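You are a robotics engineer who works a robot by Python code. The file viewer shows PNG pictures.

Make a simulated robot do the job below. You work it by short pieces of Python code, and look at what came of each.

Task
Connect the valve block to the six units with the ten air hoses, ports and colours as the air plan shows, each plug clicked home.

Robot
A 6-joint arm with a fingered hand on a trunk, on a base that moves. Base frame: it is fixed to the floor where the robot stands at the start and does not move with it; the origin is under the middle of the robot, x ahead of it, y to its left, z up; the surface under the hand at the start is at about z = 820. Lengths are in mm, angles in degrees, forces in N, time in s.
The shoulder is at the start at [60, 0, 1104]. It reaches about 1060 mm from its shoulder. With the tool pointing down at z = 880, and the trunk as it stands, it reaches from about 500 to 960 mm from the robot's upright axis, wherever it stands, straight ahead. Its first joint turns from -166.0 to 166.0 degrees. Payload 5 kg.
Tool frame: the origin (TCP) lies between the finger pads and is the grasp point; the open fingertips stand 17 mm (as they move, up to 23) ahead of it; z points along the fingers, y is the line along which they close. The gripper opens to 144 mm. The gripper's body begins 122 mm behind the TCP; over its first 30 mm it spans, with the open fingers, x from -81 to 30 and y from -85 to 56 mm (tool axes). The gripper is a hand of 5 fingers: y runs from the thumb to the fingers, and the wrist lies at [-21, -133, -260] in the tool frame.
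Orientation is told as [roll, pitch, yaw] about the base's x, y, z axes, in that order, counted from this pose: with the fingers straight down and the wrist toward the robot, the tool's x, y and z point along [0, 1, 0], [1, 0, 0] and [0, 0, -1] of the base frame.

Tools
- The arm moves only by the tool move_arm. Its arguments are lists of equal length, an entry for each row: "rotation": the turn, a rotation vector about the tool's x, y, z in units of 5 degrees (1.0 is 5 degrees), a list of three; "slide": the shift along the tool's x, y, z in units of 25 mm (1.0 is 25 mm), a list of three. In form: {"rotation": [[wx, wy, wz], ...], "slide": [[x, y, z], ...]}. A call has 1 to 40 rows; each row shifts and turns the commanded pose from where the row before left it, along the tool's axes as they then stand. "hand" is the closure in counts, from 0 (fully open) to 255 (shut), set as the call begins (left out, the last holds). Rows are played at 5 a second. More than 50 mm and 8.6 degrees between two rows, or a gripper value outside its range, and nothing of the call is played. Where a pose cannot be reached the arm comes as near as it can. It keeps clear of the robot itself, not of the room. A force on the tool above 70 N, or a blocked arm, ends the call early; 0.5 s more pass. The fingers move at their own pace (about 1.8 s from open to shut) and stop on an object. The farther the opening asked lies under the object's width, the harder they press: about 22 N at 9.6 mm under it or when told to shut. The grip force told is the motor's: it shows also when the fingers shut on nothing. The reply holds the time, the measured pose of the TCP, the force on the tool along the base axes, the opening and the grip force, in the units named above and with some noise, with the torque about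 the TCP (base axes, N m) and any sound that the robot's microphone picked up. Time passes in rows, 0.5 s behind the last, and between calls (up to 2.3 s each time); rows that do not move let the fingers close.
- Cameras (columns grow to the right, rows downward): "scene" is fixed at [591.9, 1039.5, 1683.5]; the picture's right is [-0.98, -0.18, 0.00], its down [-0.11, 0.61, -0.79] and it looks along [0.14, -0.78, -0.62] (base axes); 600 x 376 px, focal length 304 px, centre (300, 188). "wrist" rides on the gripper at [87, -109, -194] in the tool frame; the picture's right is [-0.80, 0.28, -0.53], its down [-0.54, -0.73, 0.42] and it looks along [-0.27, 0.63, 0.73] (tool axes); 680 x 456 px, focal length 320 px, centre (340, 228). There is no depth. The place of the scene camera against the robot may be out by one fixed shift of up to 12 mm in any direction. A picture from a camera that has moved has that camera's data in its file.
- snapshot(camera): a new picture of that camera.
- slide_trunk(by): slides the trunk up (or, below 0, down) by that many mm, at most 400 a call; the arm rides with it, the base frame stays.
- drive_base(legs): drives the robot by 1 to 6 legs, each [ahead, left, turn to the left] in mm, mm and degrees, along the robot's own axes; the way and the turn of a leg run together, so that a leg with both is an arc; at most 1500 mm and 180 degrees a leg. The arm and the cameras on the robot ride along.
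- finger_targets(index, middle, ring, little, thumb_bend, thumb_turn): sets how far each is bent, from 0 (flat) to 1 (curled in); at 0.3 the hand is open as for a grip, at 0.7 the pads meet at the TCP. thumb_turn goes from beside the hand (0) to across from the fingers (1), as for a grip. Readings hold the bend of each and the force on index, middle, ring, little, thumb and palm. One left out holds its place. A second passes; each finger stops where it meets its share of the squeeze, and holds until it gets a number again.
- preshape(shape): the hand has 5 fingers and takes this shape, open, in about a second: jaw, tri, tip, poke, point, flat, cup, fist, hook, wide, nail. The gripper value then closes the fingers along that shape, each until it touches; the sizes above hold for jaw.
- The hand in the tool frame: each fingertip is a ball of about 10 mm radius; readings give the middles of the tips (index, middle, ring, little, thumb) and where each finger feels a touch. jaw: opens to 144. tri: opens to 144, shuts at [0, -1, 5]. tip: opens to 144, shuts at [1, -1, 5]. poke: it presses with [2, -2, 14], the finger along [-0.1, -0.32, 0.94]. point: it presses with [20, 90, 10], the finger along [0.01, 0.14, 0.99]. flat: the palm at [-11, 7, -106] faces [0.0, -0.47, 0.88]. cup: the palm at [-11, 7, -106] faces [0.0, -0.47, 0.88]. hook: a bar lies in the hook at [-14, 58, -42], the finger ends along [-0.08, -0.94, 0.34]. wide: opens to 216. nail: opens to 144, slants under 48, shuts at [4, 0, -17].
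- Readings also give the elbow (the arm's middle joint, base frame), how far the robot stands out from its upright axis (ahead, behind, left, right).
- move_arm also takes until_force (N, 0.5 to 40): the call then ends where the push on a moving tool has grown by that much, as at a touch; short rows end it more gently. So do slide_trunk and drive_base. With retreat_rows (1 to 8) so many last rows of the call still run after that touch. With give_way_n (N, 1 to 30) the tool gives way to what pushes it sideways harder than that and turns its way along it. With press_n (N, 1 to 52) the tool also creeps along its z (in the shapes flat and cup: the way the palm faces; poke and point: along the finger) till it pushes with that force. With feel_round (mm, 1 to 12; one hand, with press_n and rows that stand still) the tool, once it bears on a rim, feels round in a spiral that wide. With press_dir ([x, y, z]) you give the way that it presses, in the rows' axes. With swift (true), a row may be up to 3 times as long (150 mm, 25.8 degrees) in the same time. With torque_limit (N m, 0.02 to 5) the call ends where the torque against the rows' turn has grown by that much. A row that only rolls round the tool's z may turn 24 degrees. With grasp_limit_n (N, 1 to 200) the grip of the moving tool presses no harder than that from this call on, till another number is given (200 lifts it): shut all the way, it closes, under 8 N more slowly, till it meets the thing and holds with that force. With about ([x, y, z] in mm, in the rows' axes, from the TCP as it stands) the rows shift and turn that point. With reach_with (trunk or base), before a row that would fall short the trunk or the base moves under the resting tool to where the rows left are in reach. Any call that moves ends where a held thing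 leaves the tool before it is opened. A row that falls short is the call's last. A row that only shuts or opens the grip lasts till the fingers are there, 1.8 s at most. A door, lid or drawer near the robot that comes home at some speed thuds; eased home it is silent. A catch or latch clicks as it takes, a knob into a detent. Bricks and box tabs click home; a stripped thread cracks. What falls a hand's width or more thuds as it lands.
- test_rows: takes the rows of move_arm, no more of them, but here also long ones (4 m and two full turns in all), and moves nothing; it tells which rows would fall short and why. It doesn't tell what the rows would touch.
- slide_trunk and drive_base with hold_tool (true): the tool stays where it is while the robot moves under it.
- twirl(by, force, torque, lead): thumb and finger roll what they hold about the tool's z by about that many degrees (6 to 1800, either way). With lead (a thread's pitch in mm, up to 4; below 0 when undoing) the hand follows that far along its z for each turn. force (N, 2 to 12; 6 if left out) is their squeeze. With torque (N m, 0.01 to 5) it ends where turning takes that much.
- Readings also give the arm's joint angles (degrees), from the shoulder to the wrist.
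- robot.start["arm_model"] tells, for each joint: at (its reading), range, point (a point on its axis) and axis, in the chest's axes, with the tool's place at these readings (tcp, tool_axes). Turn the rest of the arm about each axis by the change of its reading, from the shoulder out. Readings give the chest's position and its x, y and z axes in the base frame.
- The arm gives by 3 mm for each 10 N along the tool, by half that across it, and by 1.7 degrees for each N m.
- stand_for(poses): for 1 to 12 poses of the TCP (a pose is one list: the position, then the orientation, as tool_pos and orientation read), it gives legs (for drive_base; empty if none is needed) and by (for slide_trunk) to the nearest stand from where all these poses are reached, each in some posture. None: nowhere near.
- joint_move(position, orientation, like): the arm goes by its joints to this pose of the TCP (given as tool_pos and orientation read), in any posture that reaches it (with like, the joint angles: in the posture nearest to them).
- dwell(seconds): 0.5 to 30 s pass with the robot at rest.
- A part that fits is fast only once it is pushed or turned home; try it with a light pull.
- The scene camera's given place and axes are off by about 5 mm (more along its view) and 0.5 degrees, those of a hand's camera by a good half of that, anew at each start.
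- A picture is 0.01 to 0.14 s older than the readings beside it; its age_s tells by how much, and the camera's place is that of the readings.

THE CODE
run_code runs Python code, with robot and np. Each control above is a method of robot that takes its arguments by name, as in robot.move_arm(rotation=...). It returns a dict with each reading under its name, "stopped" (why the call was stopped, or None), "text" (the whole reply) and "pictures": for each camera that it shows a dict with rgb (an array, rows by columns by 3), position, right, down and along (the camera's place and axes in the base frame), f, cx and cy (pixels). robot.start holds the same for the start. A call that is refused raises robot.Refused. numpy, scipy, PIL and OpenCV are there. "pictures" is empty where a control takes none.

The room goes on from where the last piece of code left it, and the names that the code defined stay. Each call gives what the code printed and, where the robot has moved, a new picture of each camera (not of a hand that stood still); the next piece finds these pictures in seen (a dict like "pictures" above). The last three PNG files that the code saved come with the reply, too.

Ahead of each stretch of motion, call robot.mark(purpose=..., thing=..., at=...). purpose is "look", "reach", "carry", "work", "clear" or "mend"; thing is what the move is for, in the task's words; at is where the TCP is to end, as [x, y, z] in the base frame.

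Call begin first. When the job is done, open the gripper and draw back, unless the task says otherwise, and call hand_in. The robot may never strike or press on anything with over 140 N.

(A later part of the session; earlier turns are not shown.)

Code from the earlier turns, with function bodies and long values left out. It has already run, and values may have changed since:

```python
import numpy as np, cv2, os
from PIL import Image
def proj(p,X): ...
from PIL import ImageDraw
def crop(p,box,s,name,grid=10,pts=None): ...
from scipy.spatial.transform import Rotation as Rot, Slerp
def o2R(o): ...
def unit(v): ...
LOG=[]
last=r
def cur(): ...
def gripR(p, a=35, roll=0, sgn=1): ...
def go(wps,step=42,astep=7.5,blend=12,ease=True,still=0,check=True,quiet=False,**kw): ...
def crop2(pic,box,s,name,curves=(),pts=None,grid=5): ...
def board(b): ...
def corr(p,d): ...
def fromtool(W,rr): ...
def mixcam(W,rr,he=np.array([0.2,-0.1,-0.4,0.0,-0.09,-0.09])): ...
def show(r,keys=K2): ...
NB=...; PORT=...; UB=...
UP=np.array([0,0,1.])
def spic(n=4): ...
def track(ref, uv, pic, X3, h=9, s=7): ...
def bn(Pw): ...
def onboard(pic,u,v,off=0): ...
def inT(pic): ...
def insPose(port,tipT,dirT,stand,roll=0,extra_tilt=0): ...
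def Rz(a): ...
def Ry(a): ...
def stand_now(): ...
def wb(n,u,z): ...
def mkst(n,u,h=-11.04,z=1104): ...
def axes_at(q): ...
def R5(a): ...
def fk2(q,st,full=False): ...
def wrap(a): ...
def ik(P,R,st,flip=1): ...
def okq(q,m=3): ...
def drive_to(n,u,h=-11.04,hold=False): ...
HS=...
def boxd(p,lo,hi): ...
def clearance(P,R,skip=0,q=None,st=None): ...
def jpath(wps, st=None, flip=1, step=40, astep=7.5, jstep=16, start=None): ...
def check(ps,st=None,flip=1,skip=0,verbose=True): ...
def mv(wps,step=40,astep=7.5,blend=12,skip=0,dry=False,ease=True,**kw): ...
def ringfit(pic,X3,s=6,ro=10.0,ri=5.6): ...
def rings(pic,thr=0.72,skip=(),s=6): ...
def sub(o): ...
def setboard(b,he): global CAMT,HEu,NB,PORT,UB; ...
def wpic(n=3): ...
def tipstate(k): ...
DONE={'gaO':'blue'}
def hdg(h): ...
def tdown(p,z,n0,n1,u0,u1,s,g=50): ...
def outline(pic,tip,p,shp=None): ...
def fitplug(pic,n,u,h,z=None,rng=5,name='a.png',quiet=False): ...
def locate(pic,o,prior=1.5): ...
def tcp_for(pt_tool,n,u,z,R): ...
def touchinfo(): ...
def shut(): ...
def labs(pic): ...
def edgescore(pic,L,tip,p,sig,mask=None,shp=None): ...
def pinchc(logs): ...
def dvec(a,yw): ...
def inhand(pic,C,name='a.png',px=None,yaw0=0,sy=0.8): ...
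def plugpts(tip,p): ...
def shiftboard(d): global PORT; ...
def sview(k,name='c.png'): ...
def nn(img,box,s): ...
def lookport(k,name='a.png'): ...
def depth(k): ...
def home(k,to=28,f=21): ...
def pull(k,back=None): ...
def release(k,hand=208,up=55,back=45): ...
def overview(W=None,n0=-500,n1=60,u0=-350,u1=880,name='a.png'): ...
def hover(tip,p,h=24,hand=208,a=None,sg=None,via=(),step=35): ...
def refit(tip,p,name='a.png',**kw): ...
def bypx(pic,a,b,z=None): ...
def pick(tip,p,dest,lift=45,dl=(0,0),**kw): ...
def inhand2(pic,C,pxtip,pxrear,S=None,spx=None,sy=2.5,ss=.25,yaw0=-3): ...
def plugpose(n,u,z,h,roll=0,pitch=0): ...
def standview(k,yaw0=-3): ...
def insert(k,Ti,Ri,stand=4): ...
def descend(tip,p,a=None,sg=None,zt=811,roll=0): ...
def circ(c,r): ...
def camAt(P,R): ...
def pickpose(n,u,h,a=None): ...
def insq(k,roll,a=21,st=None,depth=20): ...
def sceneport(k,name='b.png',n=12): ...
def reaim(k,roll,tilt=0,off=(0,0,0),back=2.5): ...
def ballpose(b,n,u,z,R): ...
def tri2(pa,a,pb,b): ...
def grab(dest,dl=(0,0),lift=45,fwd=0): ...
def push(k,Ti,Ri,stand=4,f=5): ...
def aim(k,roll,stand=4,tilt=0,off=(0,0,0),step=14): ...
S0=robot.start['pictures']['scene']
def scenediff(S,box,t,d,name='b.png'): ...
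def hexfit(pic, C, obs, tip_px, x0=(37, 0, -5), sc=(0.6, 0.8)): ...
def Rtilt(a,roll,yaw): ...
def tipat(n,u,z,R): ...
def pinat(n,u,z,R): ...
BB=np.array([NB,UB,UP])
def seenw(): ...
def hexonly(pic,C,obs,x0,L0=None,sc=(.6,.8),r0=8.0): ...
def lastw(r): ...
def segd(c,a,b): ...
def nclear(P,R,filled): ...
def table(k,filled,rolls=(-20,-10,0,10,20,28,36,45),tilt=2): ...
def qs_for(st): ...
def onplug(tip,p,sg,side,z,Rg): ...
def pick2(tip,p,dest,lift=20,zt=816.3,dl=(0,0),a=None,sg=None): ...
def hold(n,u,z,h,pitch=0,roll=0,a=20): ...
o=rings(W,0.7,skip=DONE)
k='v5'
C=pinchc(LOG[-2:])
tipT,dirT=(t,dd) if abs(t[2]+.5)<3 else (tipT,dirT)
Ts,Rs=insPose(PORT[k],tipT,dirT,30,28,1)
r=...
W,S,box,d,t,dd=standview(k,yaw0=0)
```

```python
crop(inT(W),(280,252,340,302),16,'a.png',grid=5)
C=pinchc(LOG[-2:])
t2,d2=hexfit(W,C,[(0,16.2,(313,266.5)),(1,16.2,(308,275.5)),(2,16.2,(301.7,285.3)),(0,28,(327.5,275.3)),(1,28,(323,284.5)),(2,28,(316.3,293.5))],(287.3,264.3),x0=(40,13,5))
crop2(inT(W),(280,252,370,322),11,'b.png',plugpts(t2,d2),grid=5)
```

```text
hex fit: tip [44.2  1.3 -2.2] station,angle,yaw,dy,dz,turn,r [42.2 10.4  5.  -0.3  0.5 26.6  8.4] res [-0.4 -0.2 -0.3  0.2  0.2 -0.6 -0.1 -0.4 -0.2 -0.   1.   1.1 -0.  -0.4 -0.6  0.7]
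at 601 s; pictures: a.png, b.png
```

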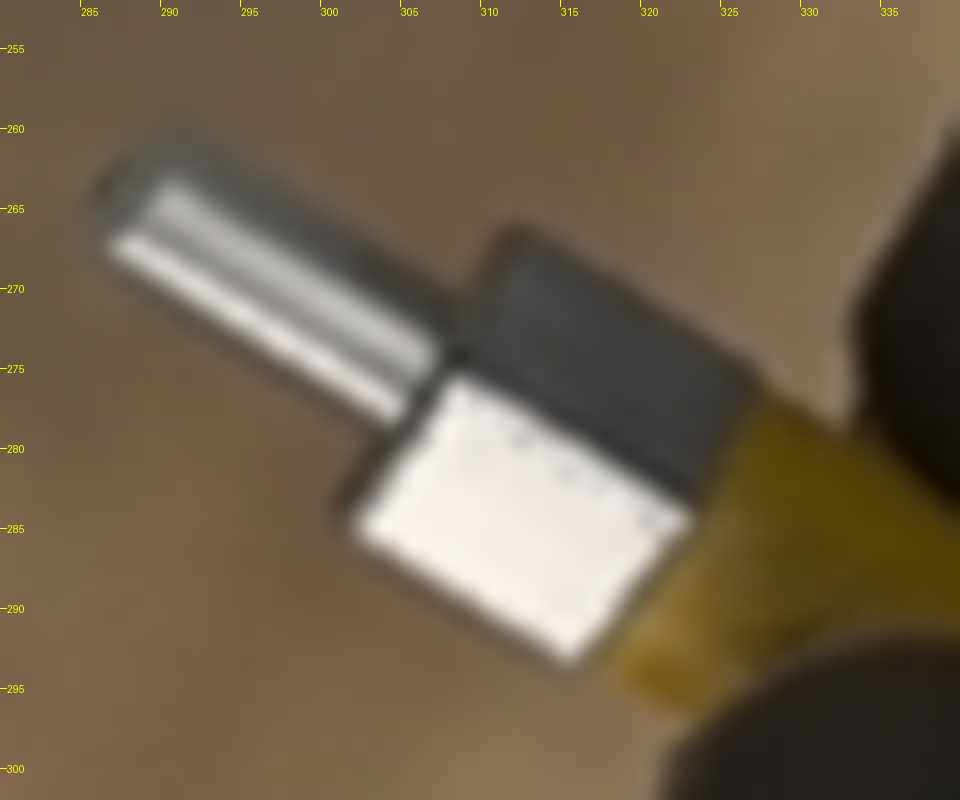

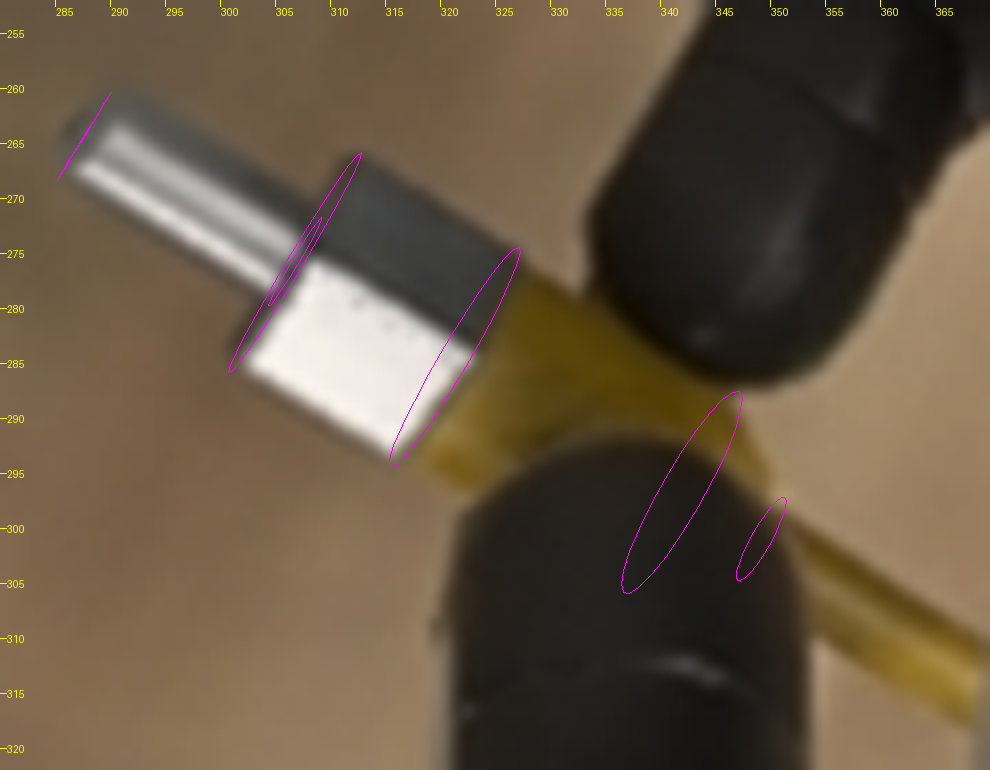

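```python
t2,d2=hexfit(W,C,[(0,16.2,(312.5,266)),(1,16.2,(308.3,275.3)),(2,16.2,(301.9,285)),(-1,16.2,(310.8,266)),(3,16.2,(300.5,283.6)),(0,28,(327.5,275.5)),(1,28,(323.3,284.5)),(2,28,(315.8,293.7))],(287.5,264.2),x0=(40,9,3))
tipT,dirT=t2,d2; shiftboard(d*.5)
print(nclear(*insPose(PORT[k],tipT,dirT,-18,28,4),list(DONE)))
Ti,Ri=aim(k,28,5,4,(0,0,-.3))
W=wpic(2); crop2(inT(W),(265,245,345,305),13,'a.png',plugpts(tipT,dirT),pts=[proj(W,PORT[k])],grid=5); S=sceneport(k,n=8)
```

```text
hex fit: tip [45.2  0.3 -4.6] station,angle,yaw,dy,dz,turn,r [42.7  6.8  3.3 -0.2  0.6 27.9  8.3] res [ 0.9  0.7 -0.4  1.  -0.4 -0.7  0.8  0.4 -0.4  1.1 -0.5 -1.2 -0.7  0.4  2.1 -0.4 -1.4 -2.  -0.3  0.8]
((10, 'v4', 3), (16, 'v4', 3))
clear at depth (np.float64(5.8), ('units', 17))
   tip [-3.4 -1.9 -0.7] F [-1.   0.3 -0.7]
at 602 s; pictures: scene, wrist, a.png, b.png
```

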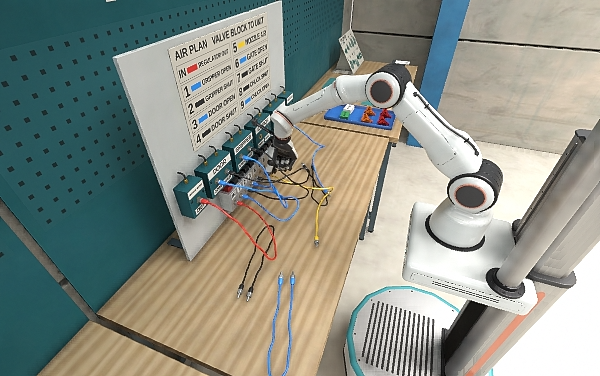

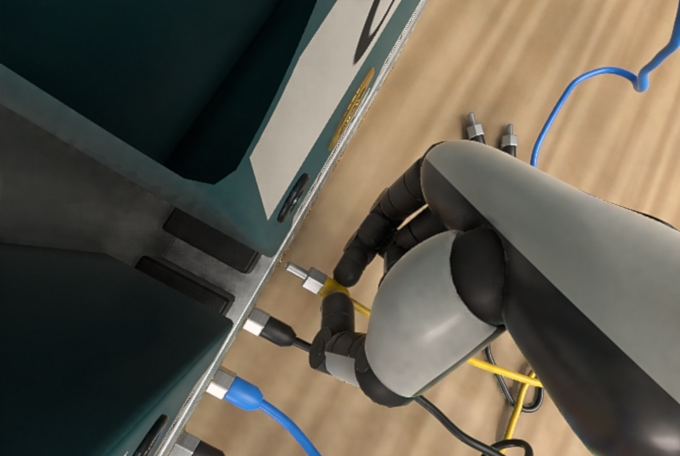

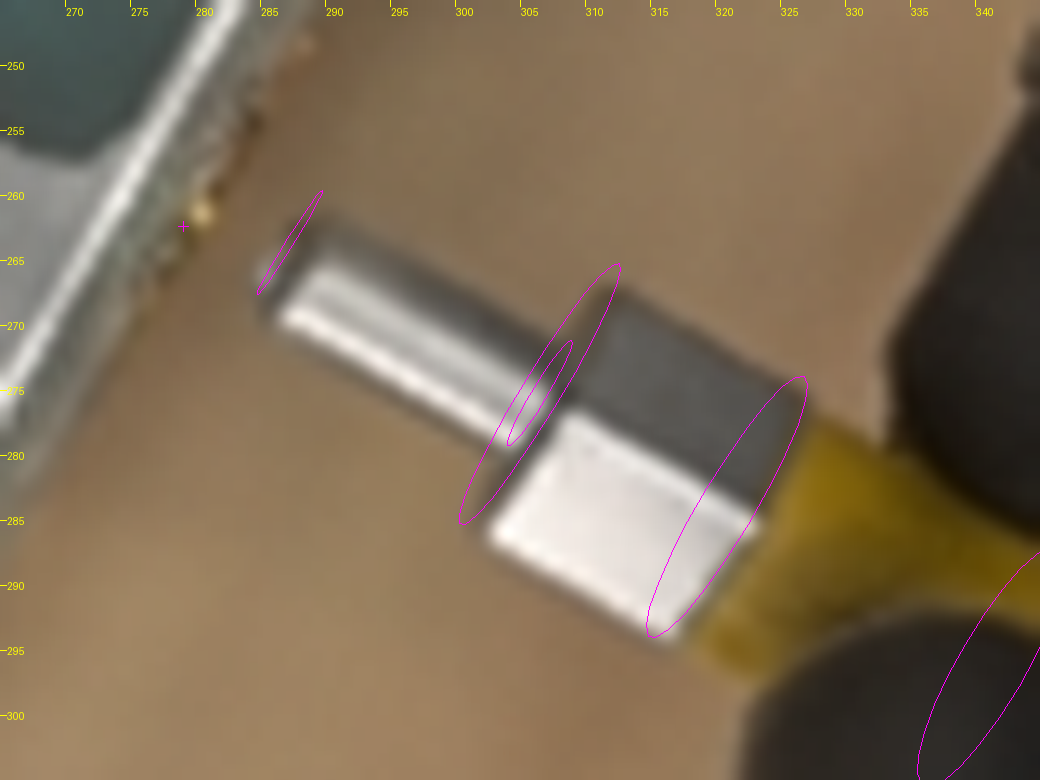

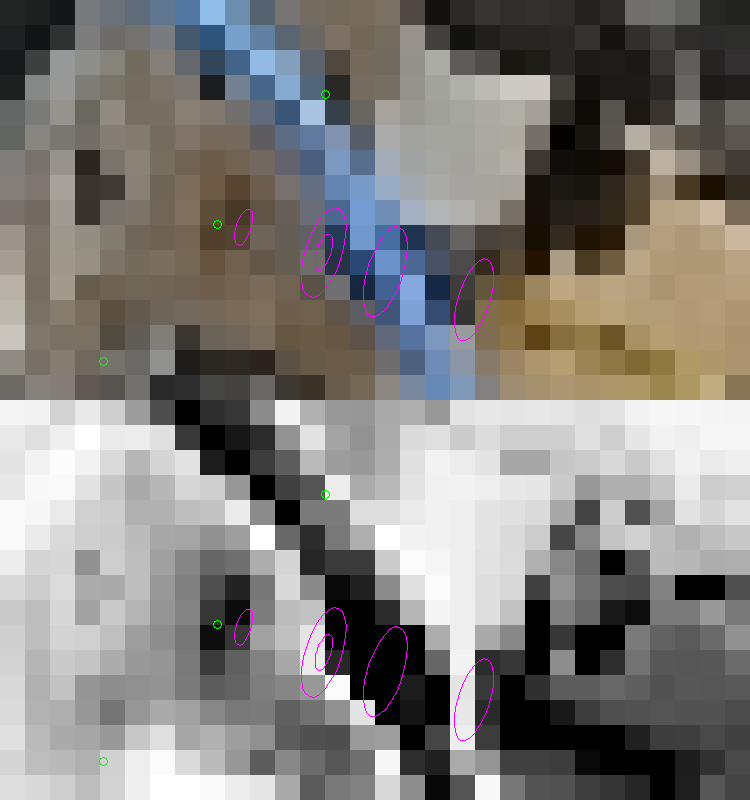

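```python
C=pinchc(LOG[-3:])
t2,d2=hexfit(W,C,[(0,16.2,(312.3,267)),(1,16.2,(308.5,276.4)),(2,16.2,(302.3,286.3)),(0,28,(327.3,276)),(1,28,(323.5,285.3)),(2,28,(316.5,294.4))],(287.2,266.3),x0=(40,9,3))
tipT,dirT=t2,d2; tipstate(k)
Ti,Ri=insPose(PORT[k]-.3*UP,tipT,dirT,4,28,3.5); P,R=cur()
e=(PORT[k]-.3*UP)-(P+R@tipT); e-=NB*(e@NB); print('error',BB@e)
```

```text
hex fit: tip [43.9  0.1 -2. ] station,angle,yaw,dy,dz,turn,r [42.  10.2  3.4 -0.4  0.8 24.5  8.4] res [ 0.9  1.2 -1.   0.2 -0.6 -0.1  0.2 -0.6 -0.5 -0.8  1.9  0.9 -0.9 -1.2 -0.7  1.1]
   tip [-4.2 -0.5 -3.1] F [-1.   0.3 -0.7]
error [0.   0.52 2.83]
at 602 s; pictures: none, as the robot has not moved
```

```python
los=unit(np.array(inT(W)['position'])-t2); tipT=t2+.8*los; dirT=dvec(9.5,3)
def enter(k,off=(0,-.5),f=5,to=11):
    P,R=cur(); e=(PORT[k]+off[0]*UB+off[1]*UP)-(P+R@tipT); s=e@NB; e-=NB*s
    r=go([(P+e+max(s-3,0.3)*NB,R),(P+e+(s+to)*NB,R)],step=2.5,blend=0,ease=False,until_force=f,quiet=True); tipstate(k); return r
r=enter(k)
if depth(k)>5: print(home(k,to=29,f=23))
```

```text
>> stopped in row 6: the force on the tool changed by as much as was asked; the commanded pose now lies on the row's line, as far along as the tool got
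   tip [ 0.2  1.2 -1.5] F [-1.5  0.5 -0.2]
at 604 s; pictures: scene, wrist
```

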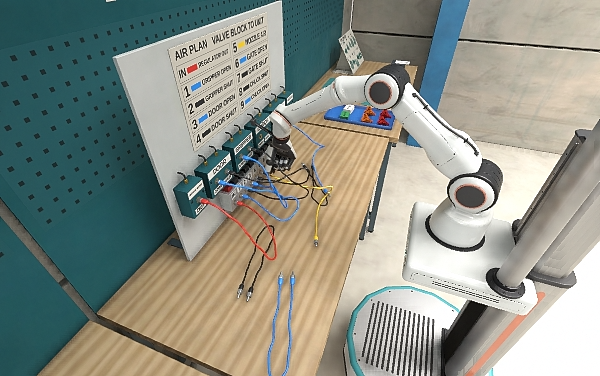

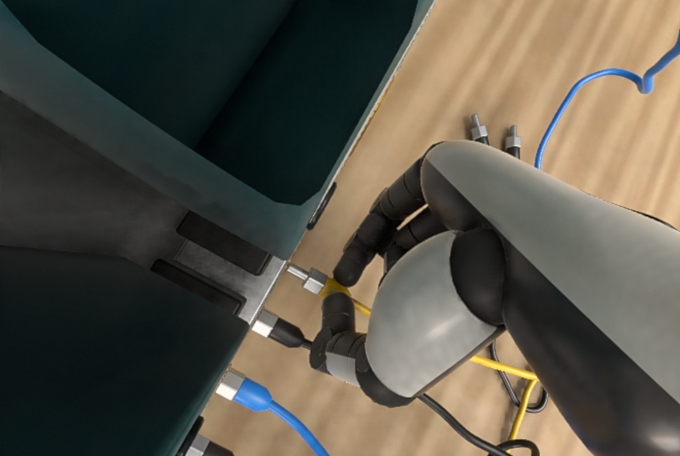

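```python
W=wpic(2); crop2(inT(W),(265,245,345,305),13,'a.png',plugpts(tipT,dirT),pts=[proj(W,PORT[k]),proj(W,PORT['v4']),proj(W,PORT['v4']-12*NB)],grid=5); crop2(inT(W),(235,255,325,355),10,'b.png',plugpts(tipT,dirT),pts=[proj(W,PORT[k]),proj(W,PORT['v4']),proj(W,PORT['v4']-12*NB),proj(W,PORT['v4']-30*NB)],grid=5); print(last['text'])
```

```text
clock: 603.8
tool_pos: [903.7, 44.8, 903.9]
orientation: [12.9, 27.5, -97.3]
force: [-1.4, 0.8, -0.2]
wrist_torque: [-0.02, -0.02, 0.0]
grip_width: 5.7
gripper_force: 14.2
shape: nail
bend: [0.74, 1.0, 1.0, 1.0, 0.52, 1.0]
finger forces: [12.7, 0.0, 0.0, 0.0, 12.8, 0.1]
fingertips: [[5.1, 10.8, -17.2], [-11.8, -3.3, -83.8], [-36.1, -5.0, -93.3], [-52.8, -7.3, -101.0], [3.3, -16.3, -17.2]]
touch: [[2.9, 4.5, -10.1], -, -, -, [0.6, -9.5, -9.7]]
joint angles: [13.9, 47.9, 0.0, 75.5, -22.7, 51.5, 71.8]
elbow: [495.2, 209.5, 1381.6]
joints allow a turn about the tool's z of: [40.0, -30.0]
trunk travel left (down, up): [-582.0, 8.0]
robot x, y, heading: [172.4, 345.3, -11.0]
stands out: [829.0, 319.0, 319.0, 319.0]
chest position: [175.4, 342.3, 1171.8]
chest axes: [[0.982, -0.1888, -0.0016], [0.1888, 0.982, 0.0002], [0.0015, -0.0005, 1.0]]
stopped in row 6: the force on the tool changed by as much as was asked; the commanded pose now lies on the row's line, as far along as the tool got
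at 604 s; pictures: a.png, b.png
```

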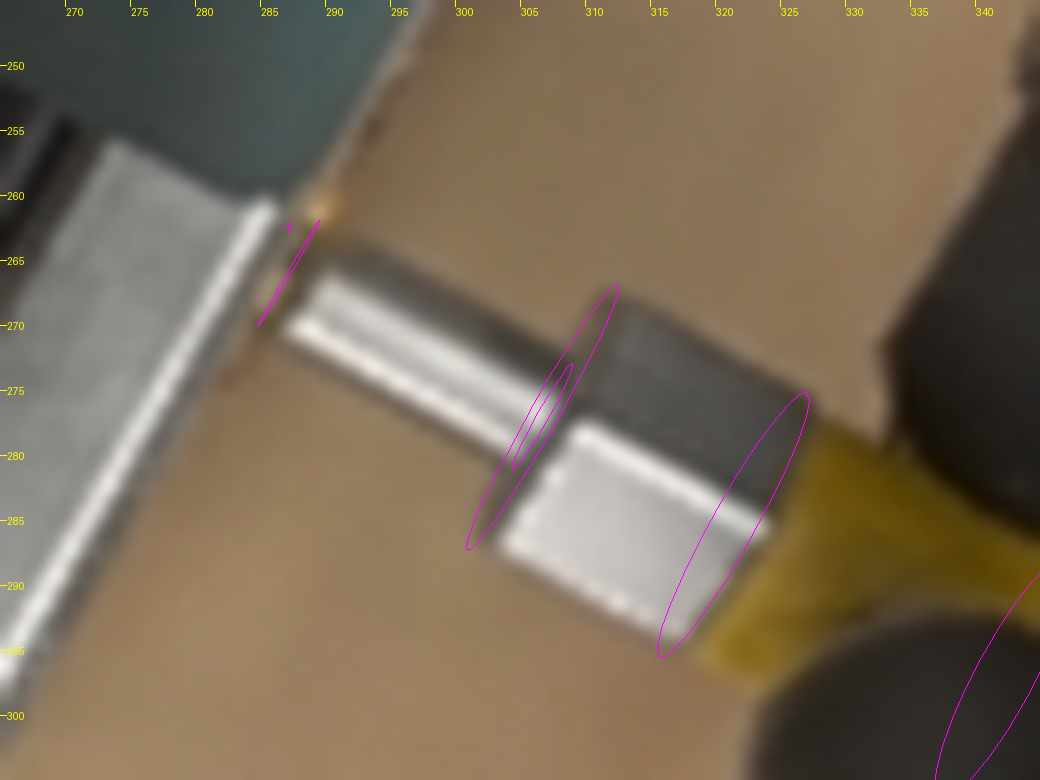

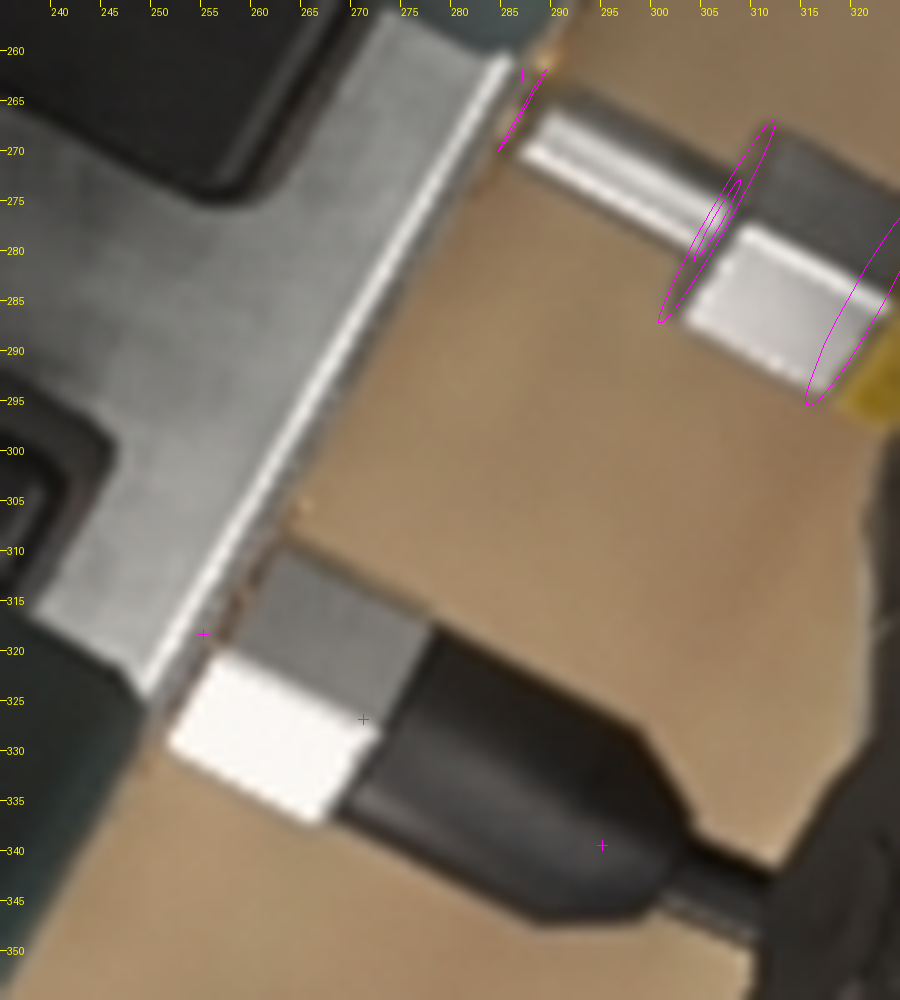

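```python
def retry(k,du,dz,f=5,back=2,to=11):
    P,R=cur(); d0=depth(k); e=du*UB+dz*UP
    go([(P-back*NB+.3*e,R),(P-back*NB+e,R)],step=2.5,blend=0,ease=False,quiet=True)
    r=go([(P+e+(to-d0)*NB,R)],step=2.5,blend=0,ease=False,until_force=f,quiet=True); tipstate(k); return r
r=retry(k,-2.3,1.0)
if depth(k)>5: print(home(k,to=29,f=23))
```

```text
>> stopped in row 4: the force on the tool changed by as much as was asked; the commanded pose now lies on the row's line, as far along as the tool got
   tip [ 2.2  1.3 -1.6] F [-3.  -0.2 -1. ]
at 606 s; pictures: scene, wrist
```

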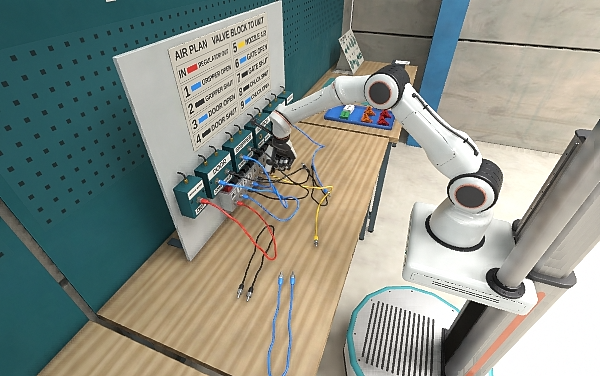

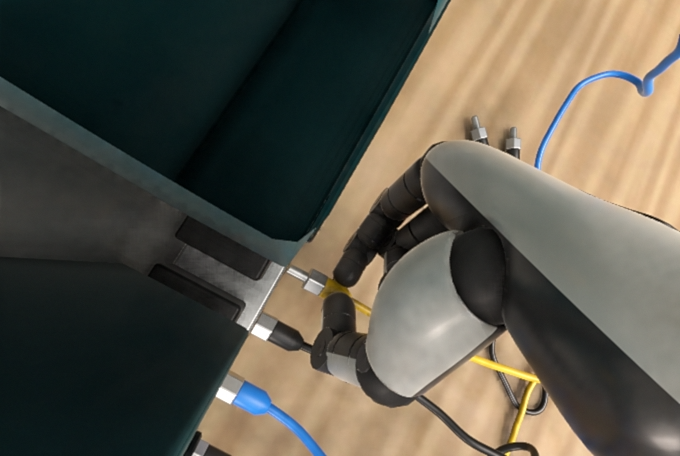

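```python
W=wpic(2); crop2(inT(W),(235,245,335,355),9,'b.png',plugpts(tipT,dirT),pts=[proj(W,PORT[k]),proj(W,PORT['v4']),proj(W,PORT['v4']-12*NB),proj(W,PORT['v4']-30*NB)],grid=5)
for l in LOG[-4:]: print(l['clock'],(bn(np.array(l['tool_pos'])+o2R(l['orientation'])@tipT)-bn(PORT[k])).round(1),l['orientation'],BB@l['force'],l['chest position'])
```

```text
602.2 [-4.2 -0.5 -2.3] [12.6, 27.7, -97.3] [-0.98  0.32 -0.7 ] [175.5, 342.3, 1171.8]
603.8 [ 0.2  1.2 -1.5] [12.9, 27.5, -97.3] [-1.53  0.52 -0.2 ] [175.4, 342.3, 1171.8]
604.6 [-1.2 -1.1 -0.8] [12.6, 27.6, -97.3] [-0.33  0.14  0.3 ] [175.5, 342.3, 1171.8]
605.9 [ 2.2  1.3 -1.6] [12.6, 27.7, -97.3] [-3.02 -0.17 -1.  ] [175.3, 342.3, 1171.8]
at 606 s; pictures: b.png
```

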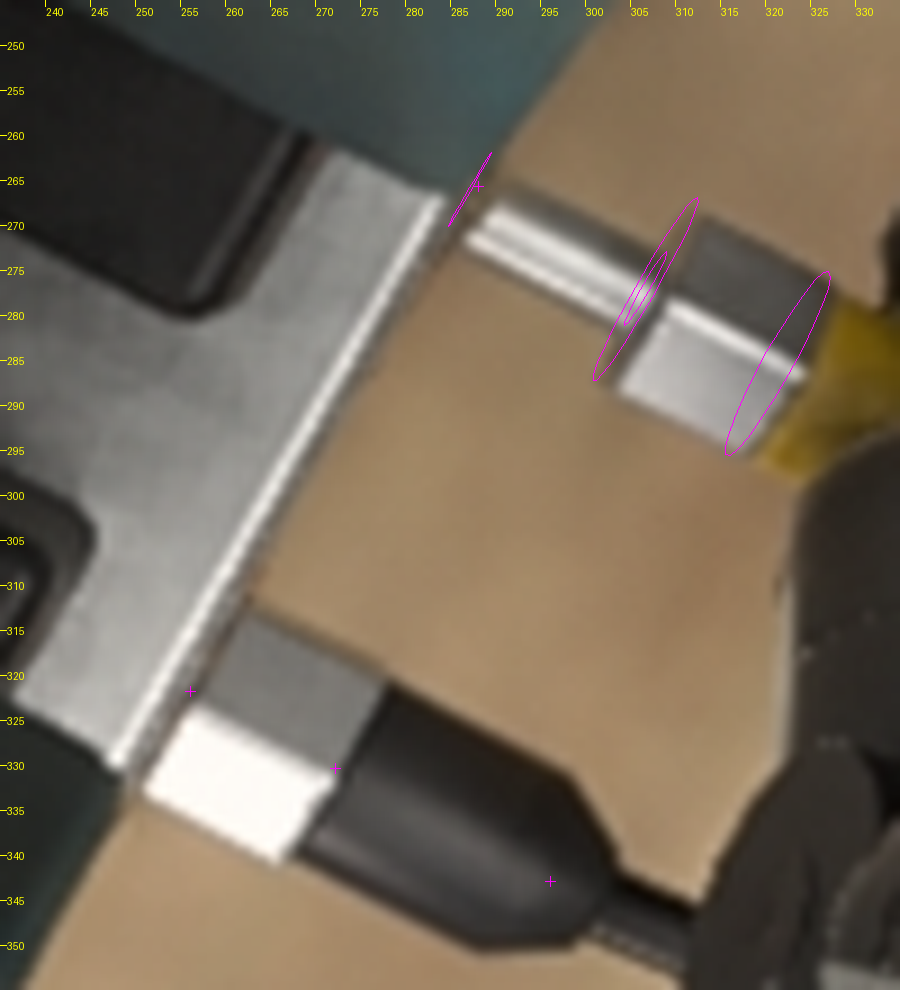

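```python
S=spic(24); P,R=cur(); c=proj(S,PORT[k]); box=(int(c[0])-6,int(c[1])-5,int(c[0])+12,int(c[1])+5)
out=Image.new('RGB',(1440,1200))
def chroma(g):
    g=np.asarray(g,float); return (g[...,0]-g[...,2])/(g.sum(-1)+30)
x0,y0,x1,y1=box
for j,pic in enumerate([S,S0]):
    g=np.asarray(pic['rgb'],float); sub=g[y0:y1,x0:x1]; lum=g.mean(-1); ref=np.median(lum[y0:y1,x0:x0+4]); ch=chroma(g)
    ims=[np.clip(g*130/ref,0,255).astype(np.uint8),np.repeat(np.clip((ch+.02)*1200,0,255).astype(np.uint8)[...,None],3,-1),np.repeat(np.clip((lum/ref-.5)*300,0,255).astype(np.uint8)[...,None],3,-1)]
    for i,a in enumerate(ims):
        im=nn(a,box,40); dr=ImageDraw.Draw(im)
        for cv_ in plugpts(PORT[k]+1.4*UB,NB)[:3]: dr.line([tuple(q) for q in (proj(S,cv_)-box[:2])*40],fill=(255,0,255))
        out.paste(im,(720*j,400*i))
out.save('b.png')
```

```text
at 606 s; pictures: b.png
```

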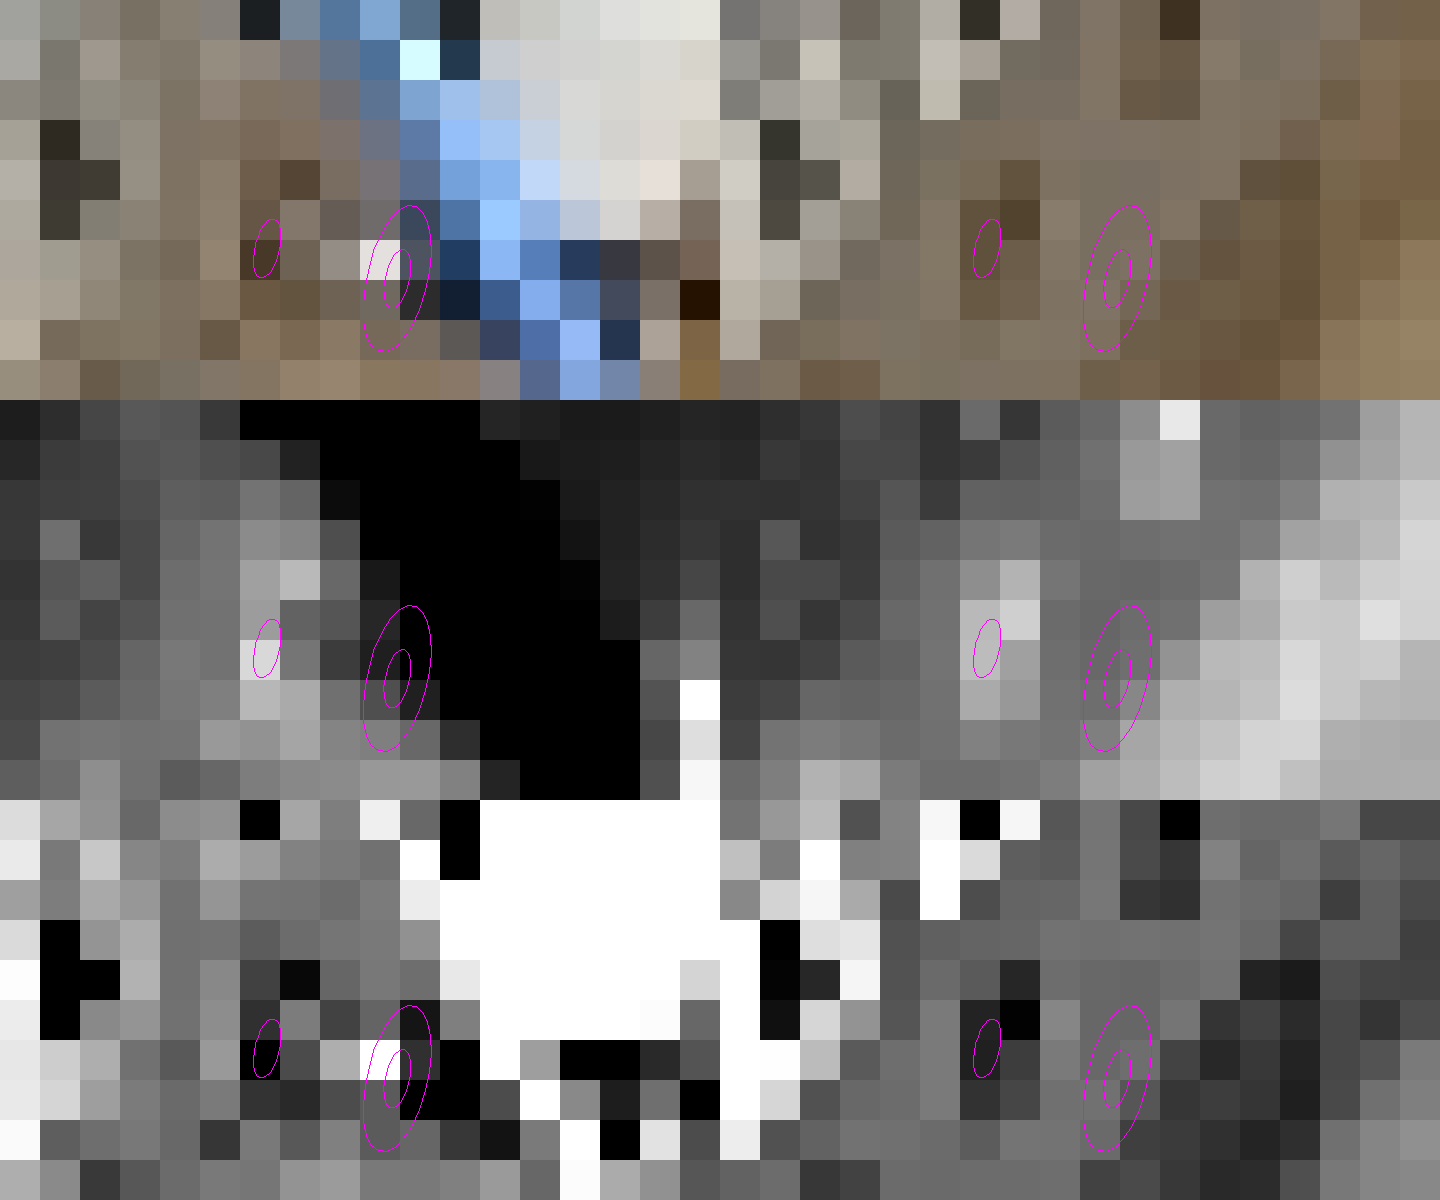

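```python
P,R=cur()
r=go([(P-2.6*UB,R)],step=.35,blend=0,ease=False,press_n=2.5,press_dir=(R.T@NB).round(3).tolist(),quiet=True); tipstate(k)
W=wpic(1); crop2(inT(W),(265,245,345,305),13,'a.png',plugpts(tipT,dirT),pts=[proj(W,PORT[k])],grid=5)
```

```text
tip [ 2.5 -3.2 -0. ] F [-3.1  1.  -0.3]
at 608 s; pictures: scene, wrist, a.png
```

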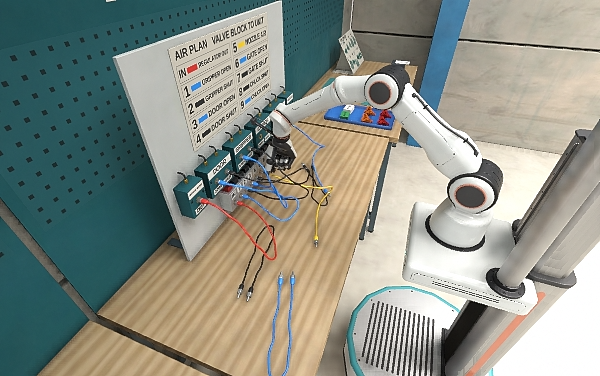

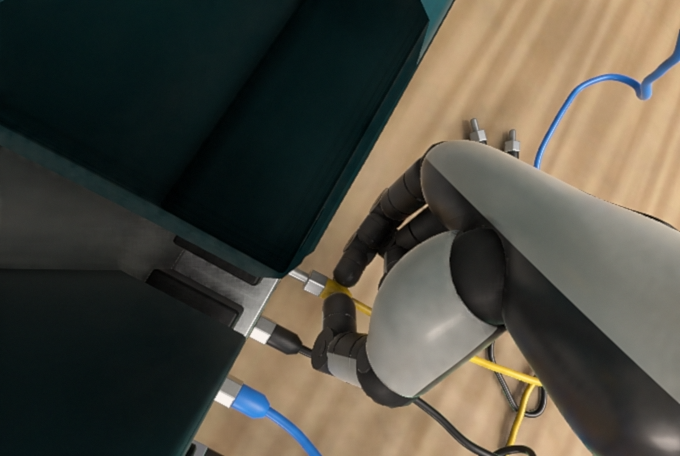

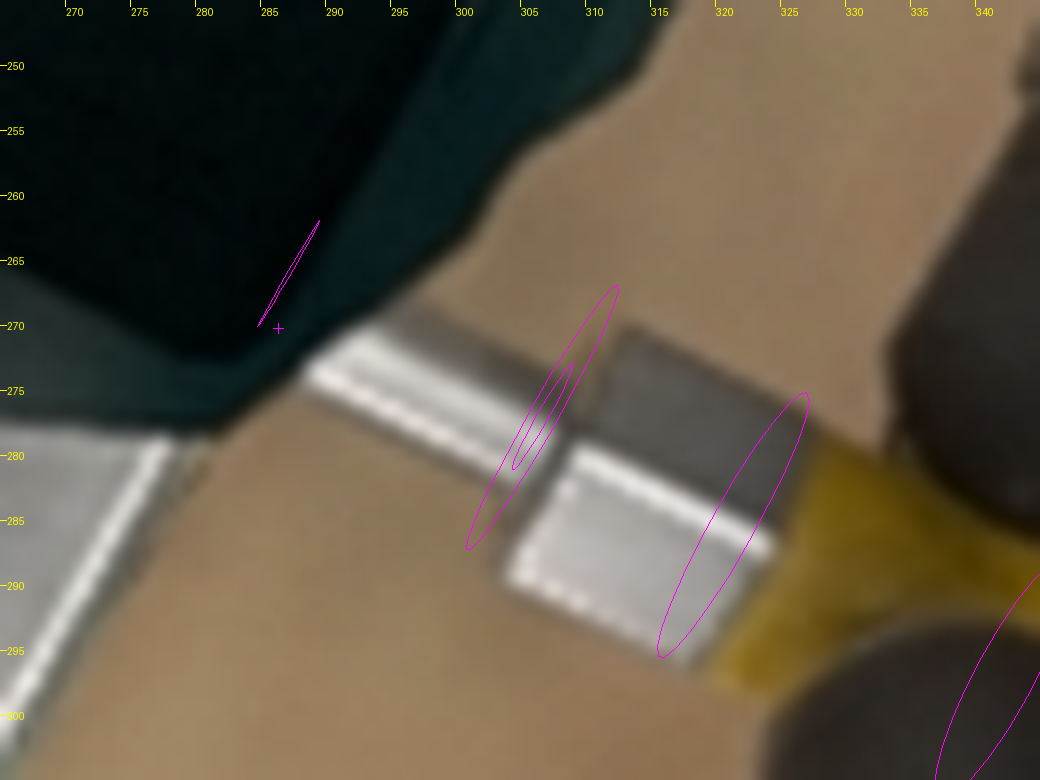

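```python
P,R=cur()
r=go([(P-4.5*NB+.5*UB,R),(P-5*NB+.8*UB-1.8*UP,R)],step=2.5,blend=0,ease=False,still=1,quiet=True); tipstate(k)
W=wpic(2); crop2(inT(W),(265,245,345,305),13,'a.png',plugpts(tipT,dirT),pts=[proj(W,PORT[k]),proj(W,PORT[k]-3*NB),proj(W,PORT[k]-19*NB)],grid=5)
```

```text
tip [-3.1 -2.  -2.2] F [-0.1  0.1 -1.2]
at 609 s; pictures: scene, wrist, a.png
```

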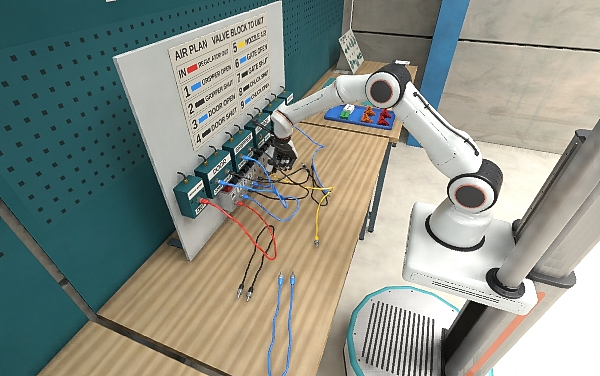

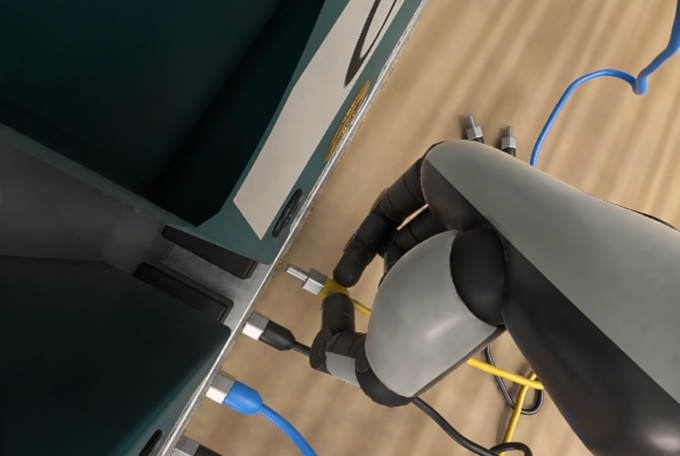

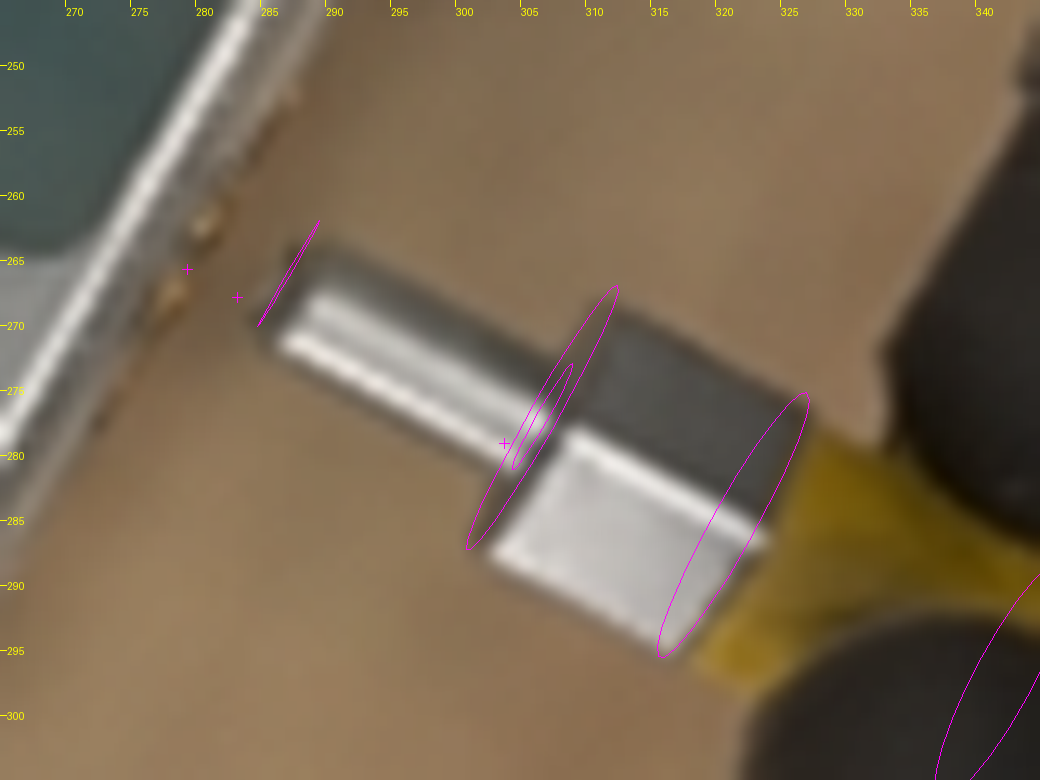

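```python
P,R=cur()
r=go([(P+.8*UB+1*NB,R),(P+.8*UB+15*NB,R)],step=2.5,blend=0,ease=False,until_force=7,quiet=True); tipstate(k)
if depth(k)>5.5: print(home(k,to=29,f=23))
```

```text
tip [10.8 -0.8 -1.6] F [-3.5  1.3 -0.5]
clock: 613.2 | tool_pos: [925.4, 37.0, 903.7] | orientation: [12.6, 27.7, -97.6] | force: [-17.7, 4.4, 3.6] | wrist_torque: [0.01, -0.15, -0.16] | grip_width: 5.4 | gripper_force: 21.9 | finger forces: [21.6, 0.0, 0.0, 0.1, 26.3, 0.0] | fingertips: [[5.5, 11.5, -15.3], [-11.8, -3.3, -83.8], [-35.6, -5.6, -92.9], [-52.8, -7.3, -101.0], [-0.1, -15.5, -18.2]] | touch: [[1.6, 4.3, -8.9], None, None, None, [-2.7, -8.9, -10.4]]
   tip [23.1 -2.5 -1.9] F [-18.2   1.    3.6]
False
at 613 s; pictures: scene, wrist
```

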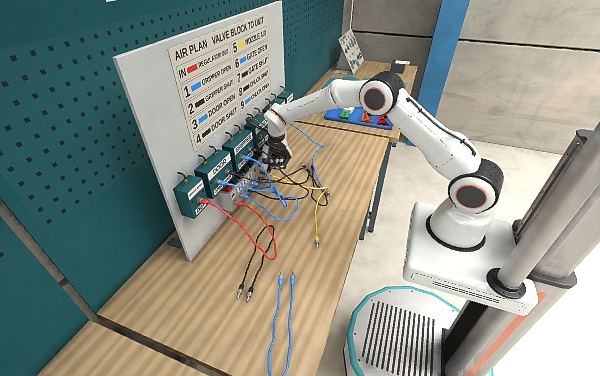

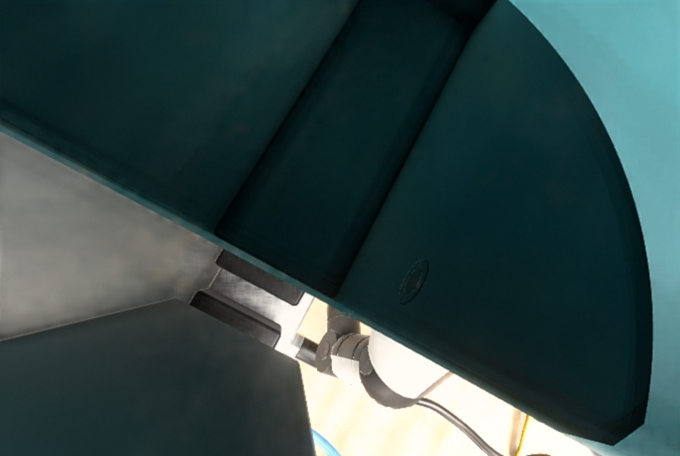

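```python
P,R=cur(); print(clearance(P,R,2),bn(P+R@np.array([87,-109,-194.])))
r=go([(P+1.5*UP+.4*UB,R),(P+1.5*UP+.4*UB+4.5*NB,R)],step=1.5,blend=0,ease=False,until_force=10); tipstate(k)
```

```text
(np.float64(5.9), ('units', 17)) [  22.96  170.23 1138.8 ]
clock: 614.4 | tool_pos: [928.8, 37.7, 904.6] | orientation: [12.6, 27.7, -97.8] | force: [-16.3, 3.4, 1.9] | wrist_torque: [-0.02, -0.14, -0.17] | grip_width: 5.2 | gripper_force: 21.7 | finger forces: [22.7, 0.1, 0.1, 0.0, 24.1, 0.0] | fingertips: [[5.5, 11.5, -15.3], [-11.8, -3.3, -83.8], [-35.6, -5.6, -92.9], [-52.8, -7.3, -101.0], [-0.1, -15.5, -18.2]] | touch: [[1.0, 5.6, -9.4], None, None, None, [-2.3, -8.7, -10.6]]
   tip [26.3 -1.3 -1. ] F [-16.6   0.3   1.9]
at 614 s; pictures: scene, wrist
```

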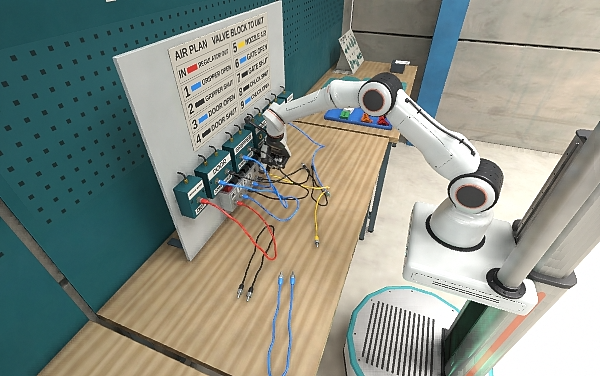

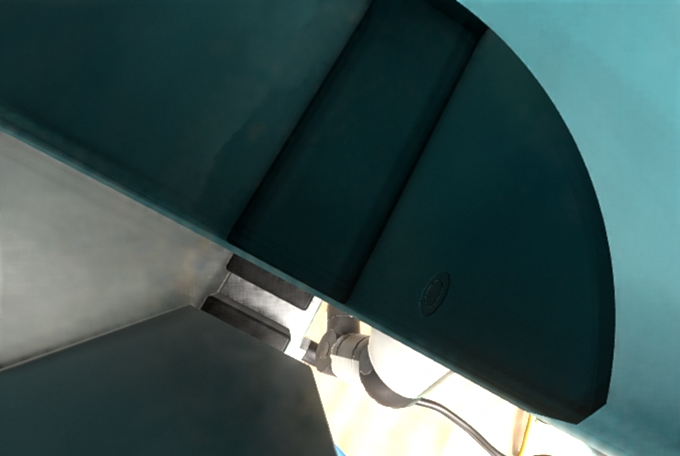

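```python
P,R=cur(); pin=P+R@np.array([1,-2,-10.]); R1=Rot.from_rotvec(-np.radians(2)*UB).as_matrix()@R
P1=pin+5.5*NB+.5*UP-R1@np.array([1,-2,-10.]); print(clearance(P1,R1,2),bn(P1+R1@np.array(HS[17][0])),bn(P+R@np.array(HS[17][0])))
r=go([(P1,R1)],step=1.5,blend=0,ease=False,until_force=12); tipstate(k)
```

```text
(np.float64(-1.0), ('block', 2)) [  26.32  171.41 1152.75] [  29.09  171.41 1150.77]
clock: 615.7 | tool_pos: [935.3, 36.8, 906.0] | orientation: [14.9, 27.7, -96.9] | force: [-19.2, 3.8, 0.6] | wrist_torque: [-0.03, -0.16, -0.18] | grip_width: 5.1 | gripper_force: 22.3 | finger forces: [23.8, 0.0, 0.1, 0.1, 23.9, 0.0] | fingertips: [[5.5, 11.5, -15.3], [-11.8, -3.3, -83.8], [-35.6, -5.6, -92.9], [-52.8, -7.3, -101.0], [0.1, -17.1, -18.0]] | touch: [[2.2, 4.4, -9.0], None, None, None, [-3.1, -8.9, -10.9]]
   tip [32.4 -1.1  1.9] F [-19.6   0.1   0.6]
at 616 s; pictures: scene, wrist
```

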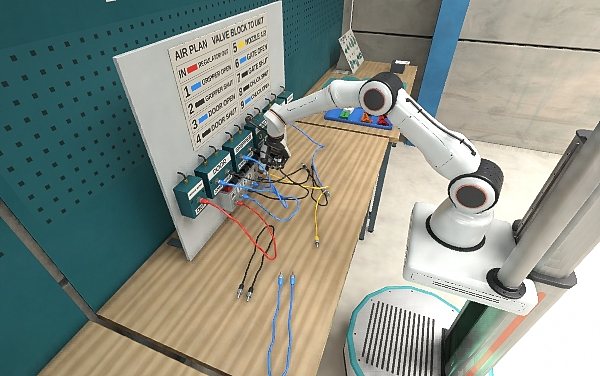

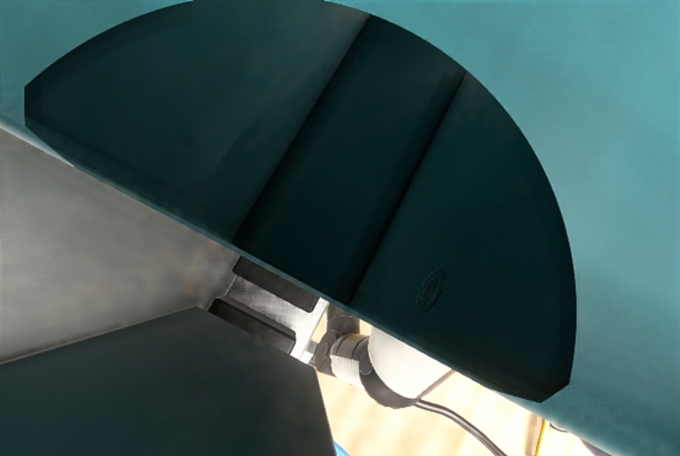

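```python
print([ (l['clock'],[x for x in l['text'].split('\n') if 'heard' in x]) for l in LOG[-8:]])
P,R=cur(); pin=P+R@np.array([3,-1.5,-10.]); print('pinch',bn(pin)-bn(PORT[k]))
r=go([(P-8*NB,R)],step=4,blend=0,ease=False,quiet=True); tipstate(k)
P,R=cur(); print('pinch',bn(P+R@np.array([3,-1.5,-10.]))-bn(PORT[k]))
Rb=gripR(NB,15,28); Tb=PORT[k]-44*NB-Rb@np.array([4,-1.5,-11.])
r=go([(P-.5*NB,R)],blend=0,hand=215,still=1,quiet=True); print(r['grip_width'],r['finger forces'])
r=go([(Tb,Rb)],step=9,blend=0,still=1,quiet=True); print(r['grip_width'],r['finger forces'],BB@r['force'])
W=wpic(2); crop2(inT(W),(225,225,375,355),7,'a.png',plugpts(np.array(W['R']).T@(PORT[k]+16.2*NB-W['P']),np.array(W['R']).T@NB),pts=[proj(W,PORT[k]),proj(W,PORT['v4'])],grid=10)
```

```text
[(604.6, []), (605.9, []), (608.0, []), (608.9, []), (611.0, []), (613.2, []), (614.4, []), (615.7, [])]
pinch [-9.24 -1.33 -0.65]
   tip [30.2 -2.   2.1] F [-0.1 -0.  -1.5]
pinch [-11.46  -2.54  -0.54]
23.1 [0.0, 0.0, 0.1, 0.1, 0.1, 0.0]
23.1 [0.0, 0.1, 0.0, 0.0, 0.1, 0.0] [-0.18 -0.65  0.  ]
at 620 s; pictures: scene, wrist, a.png
```

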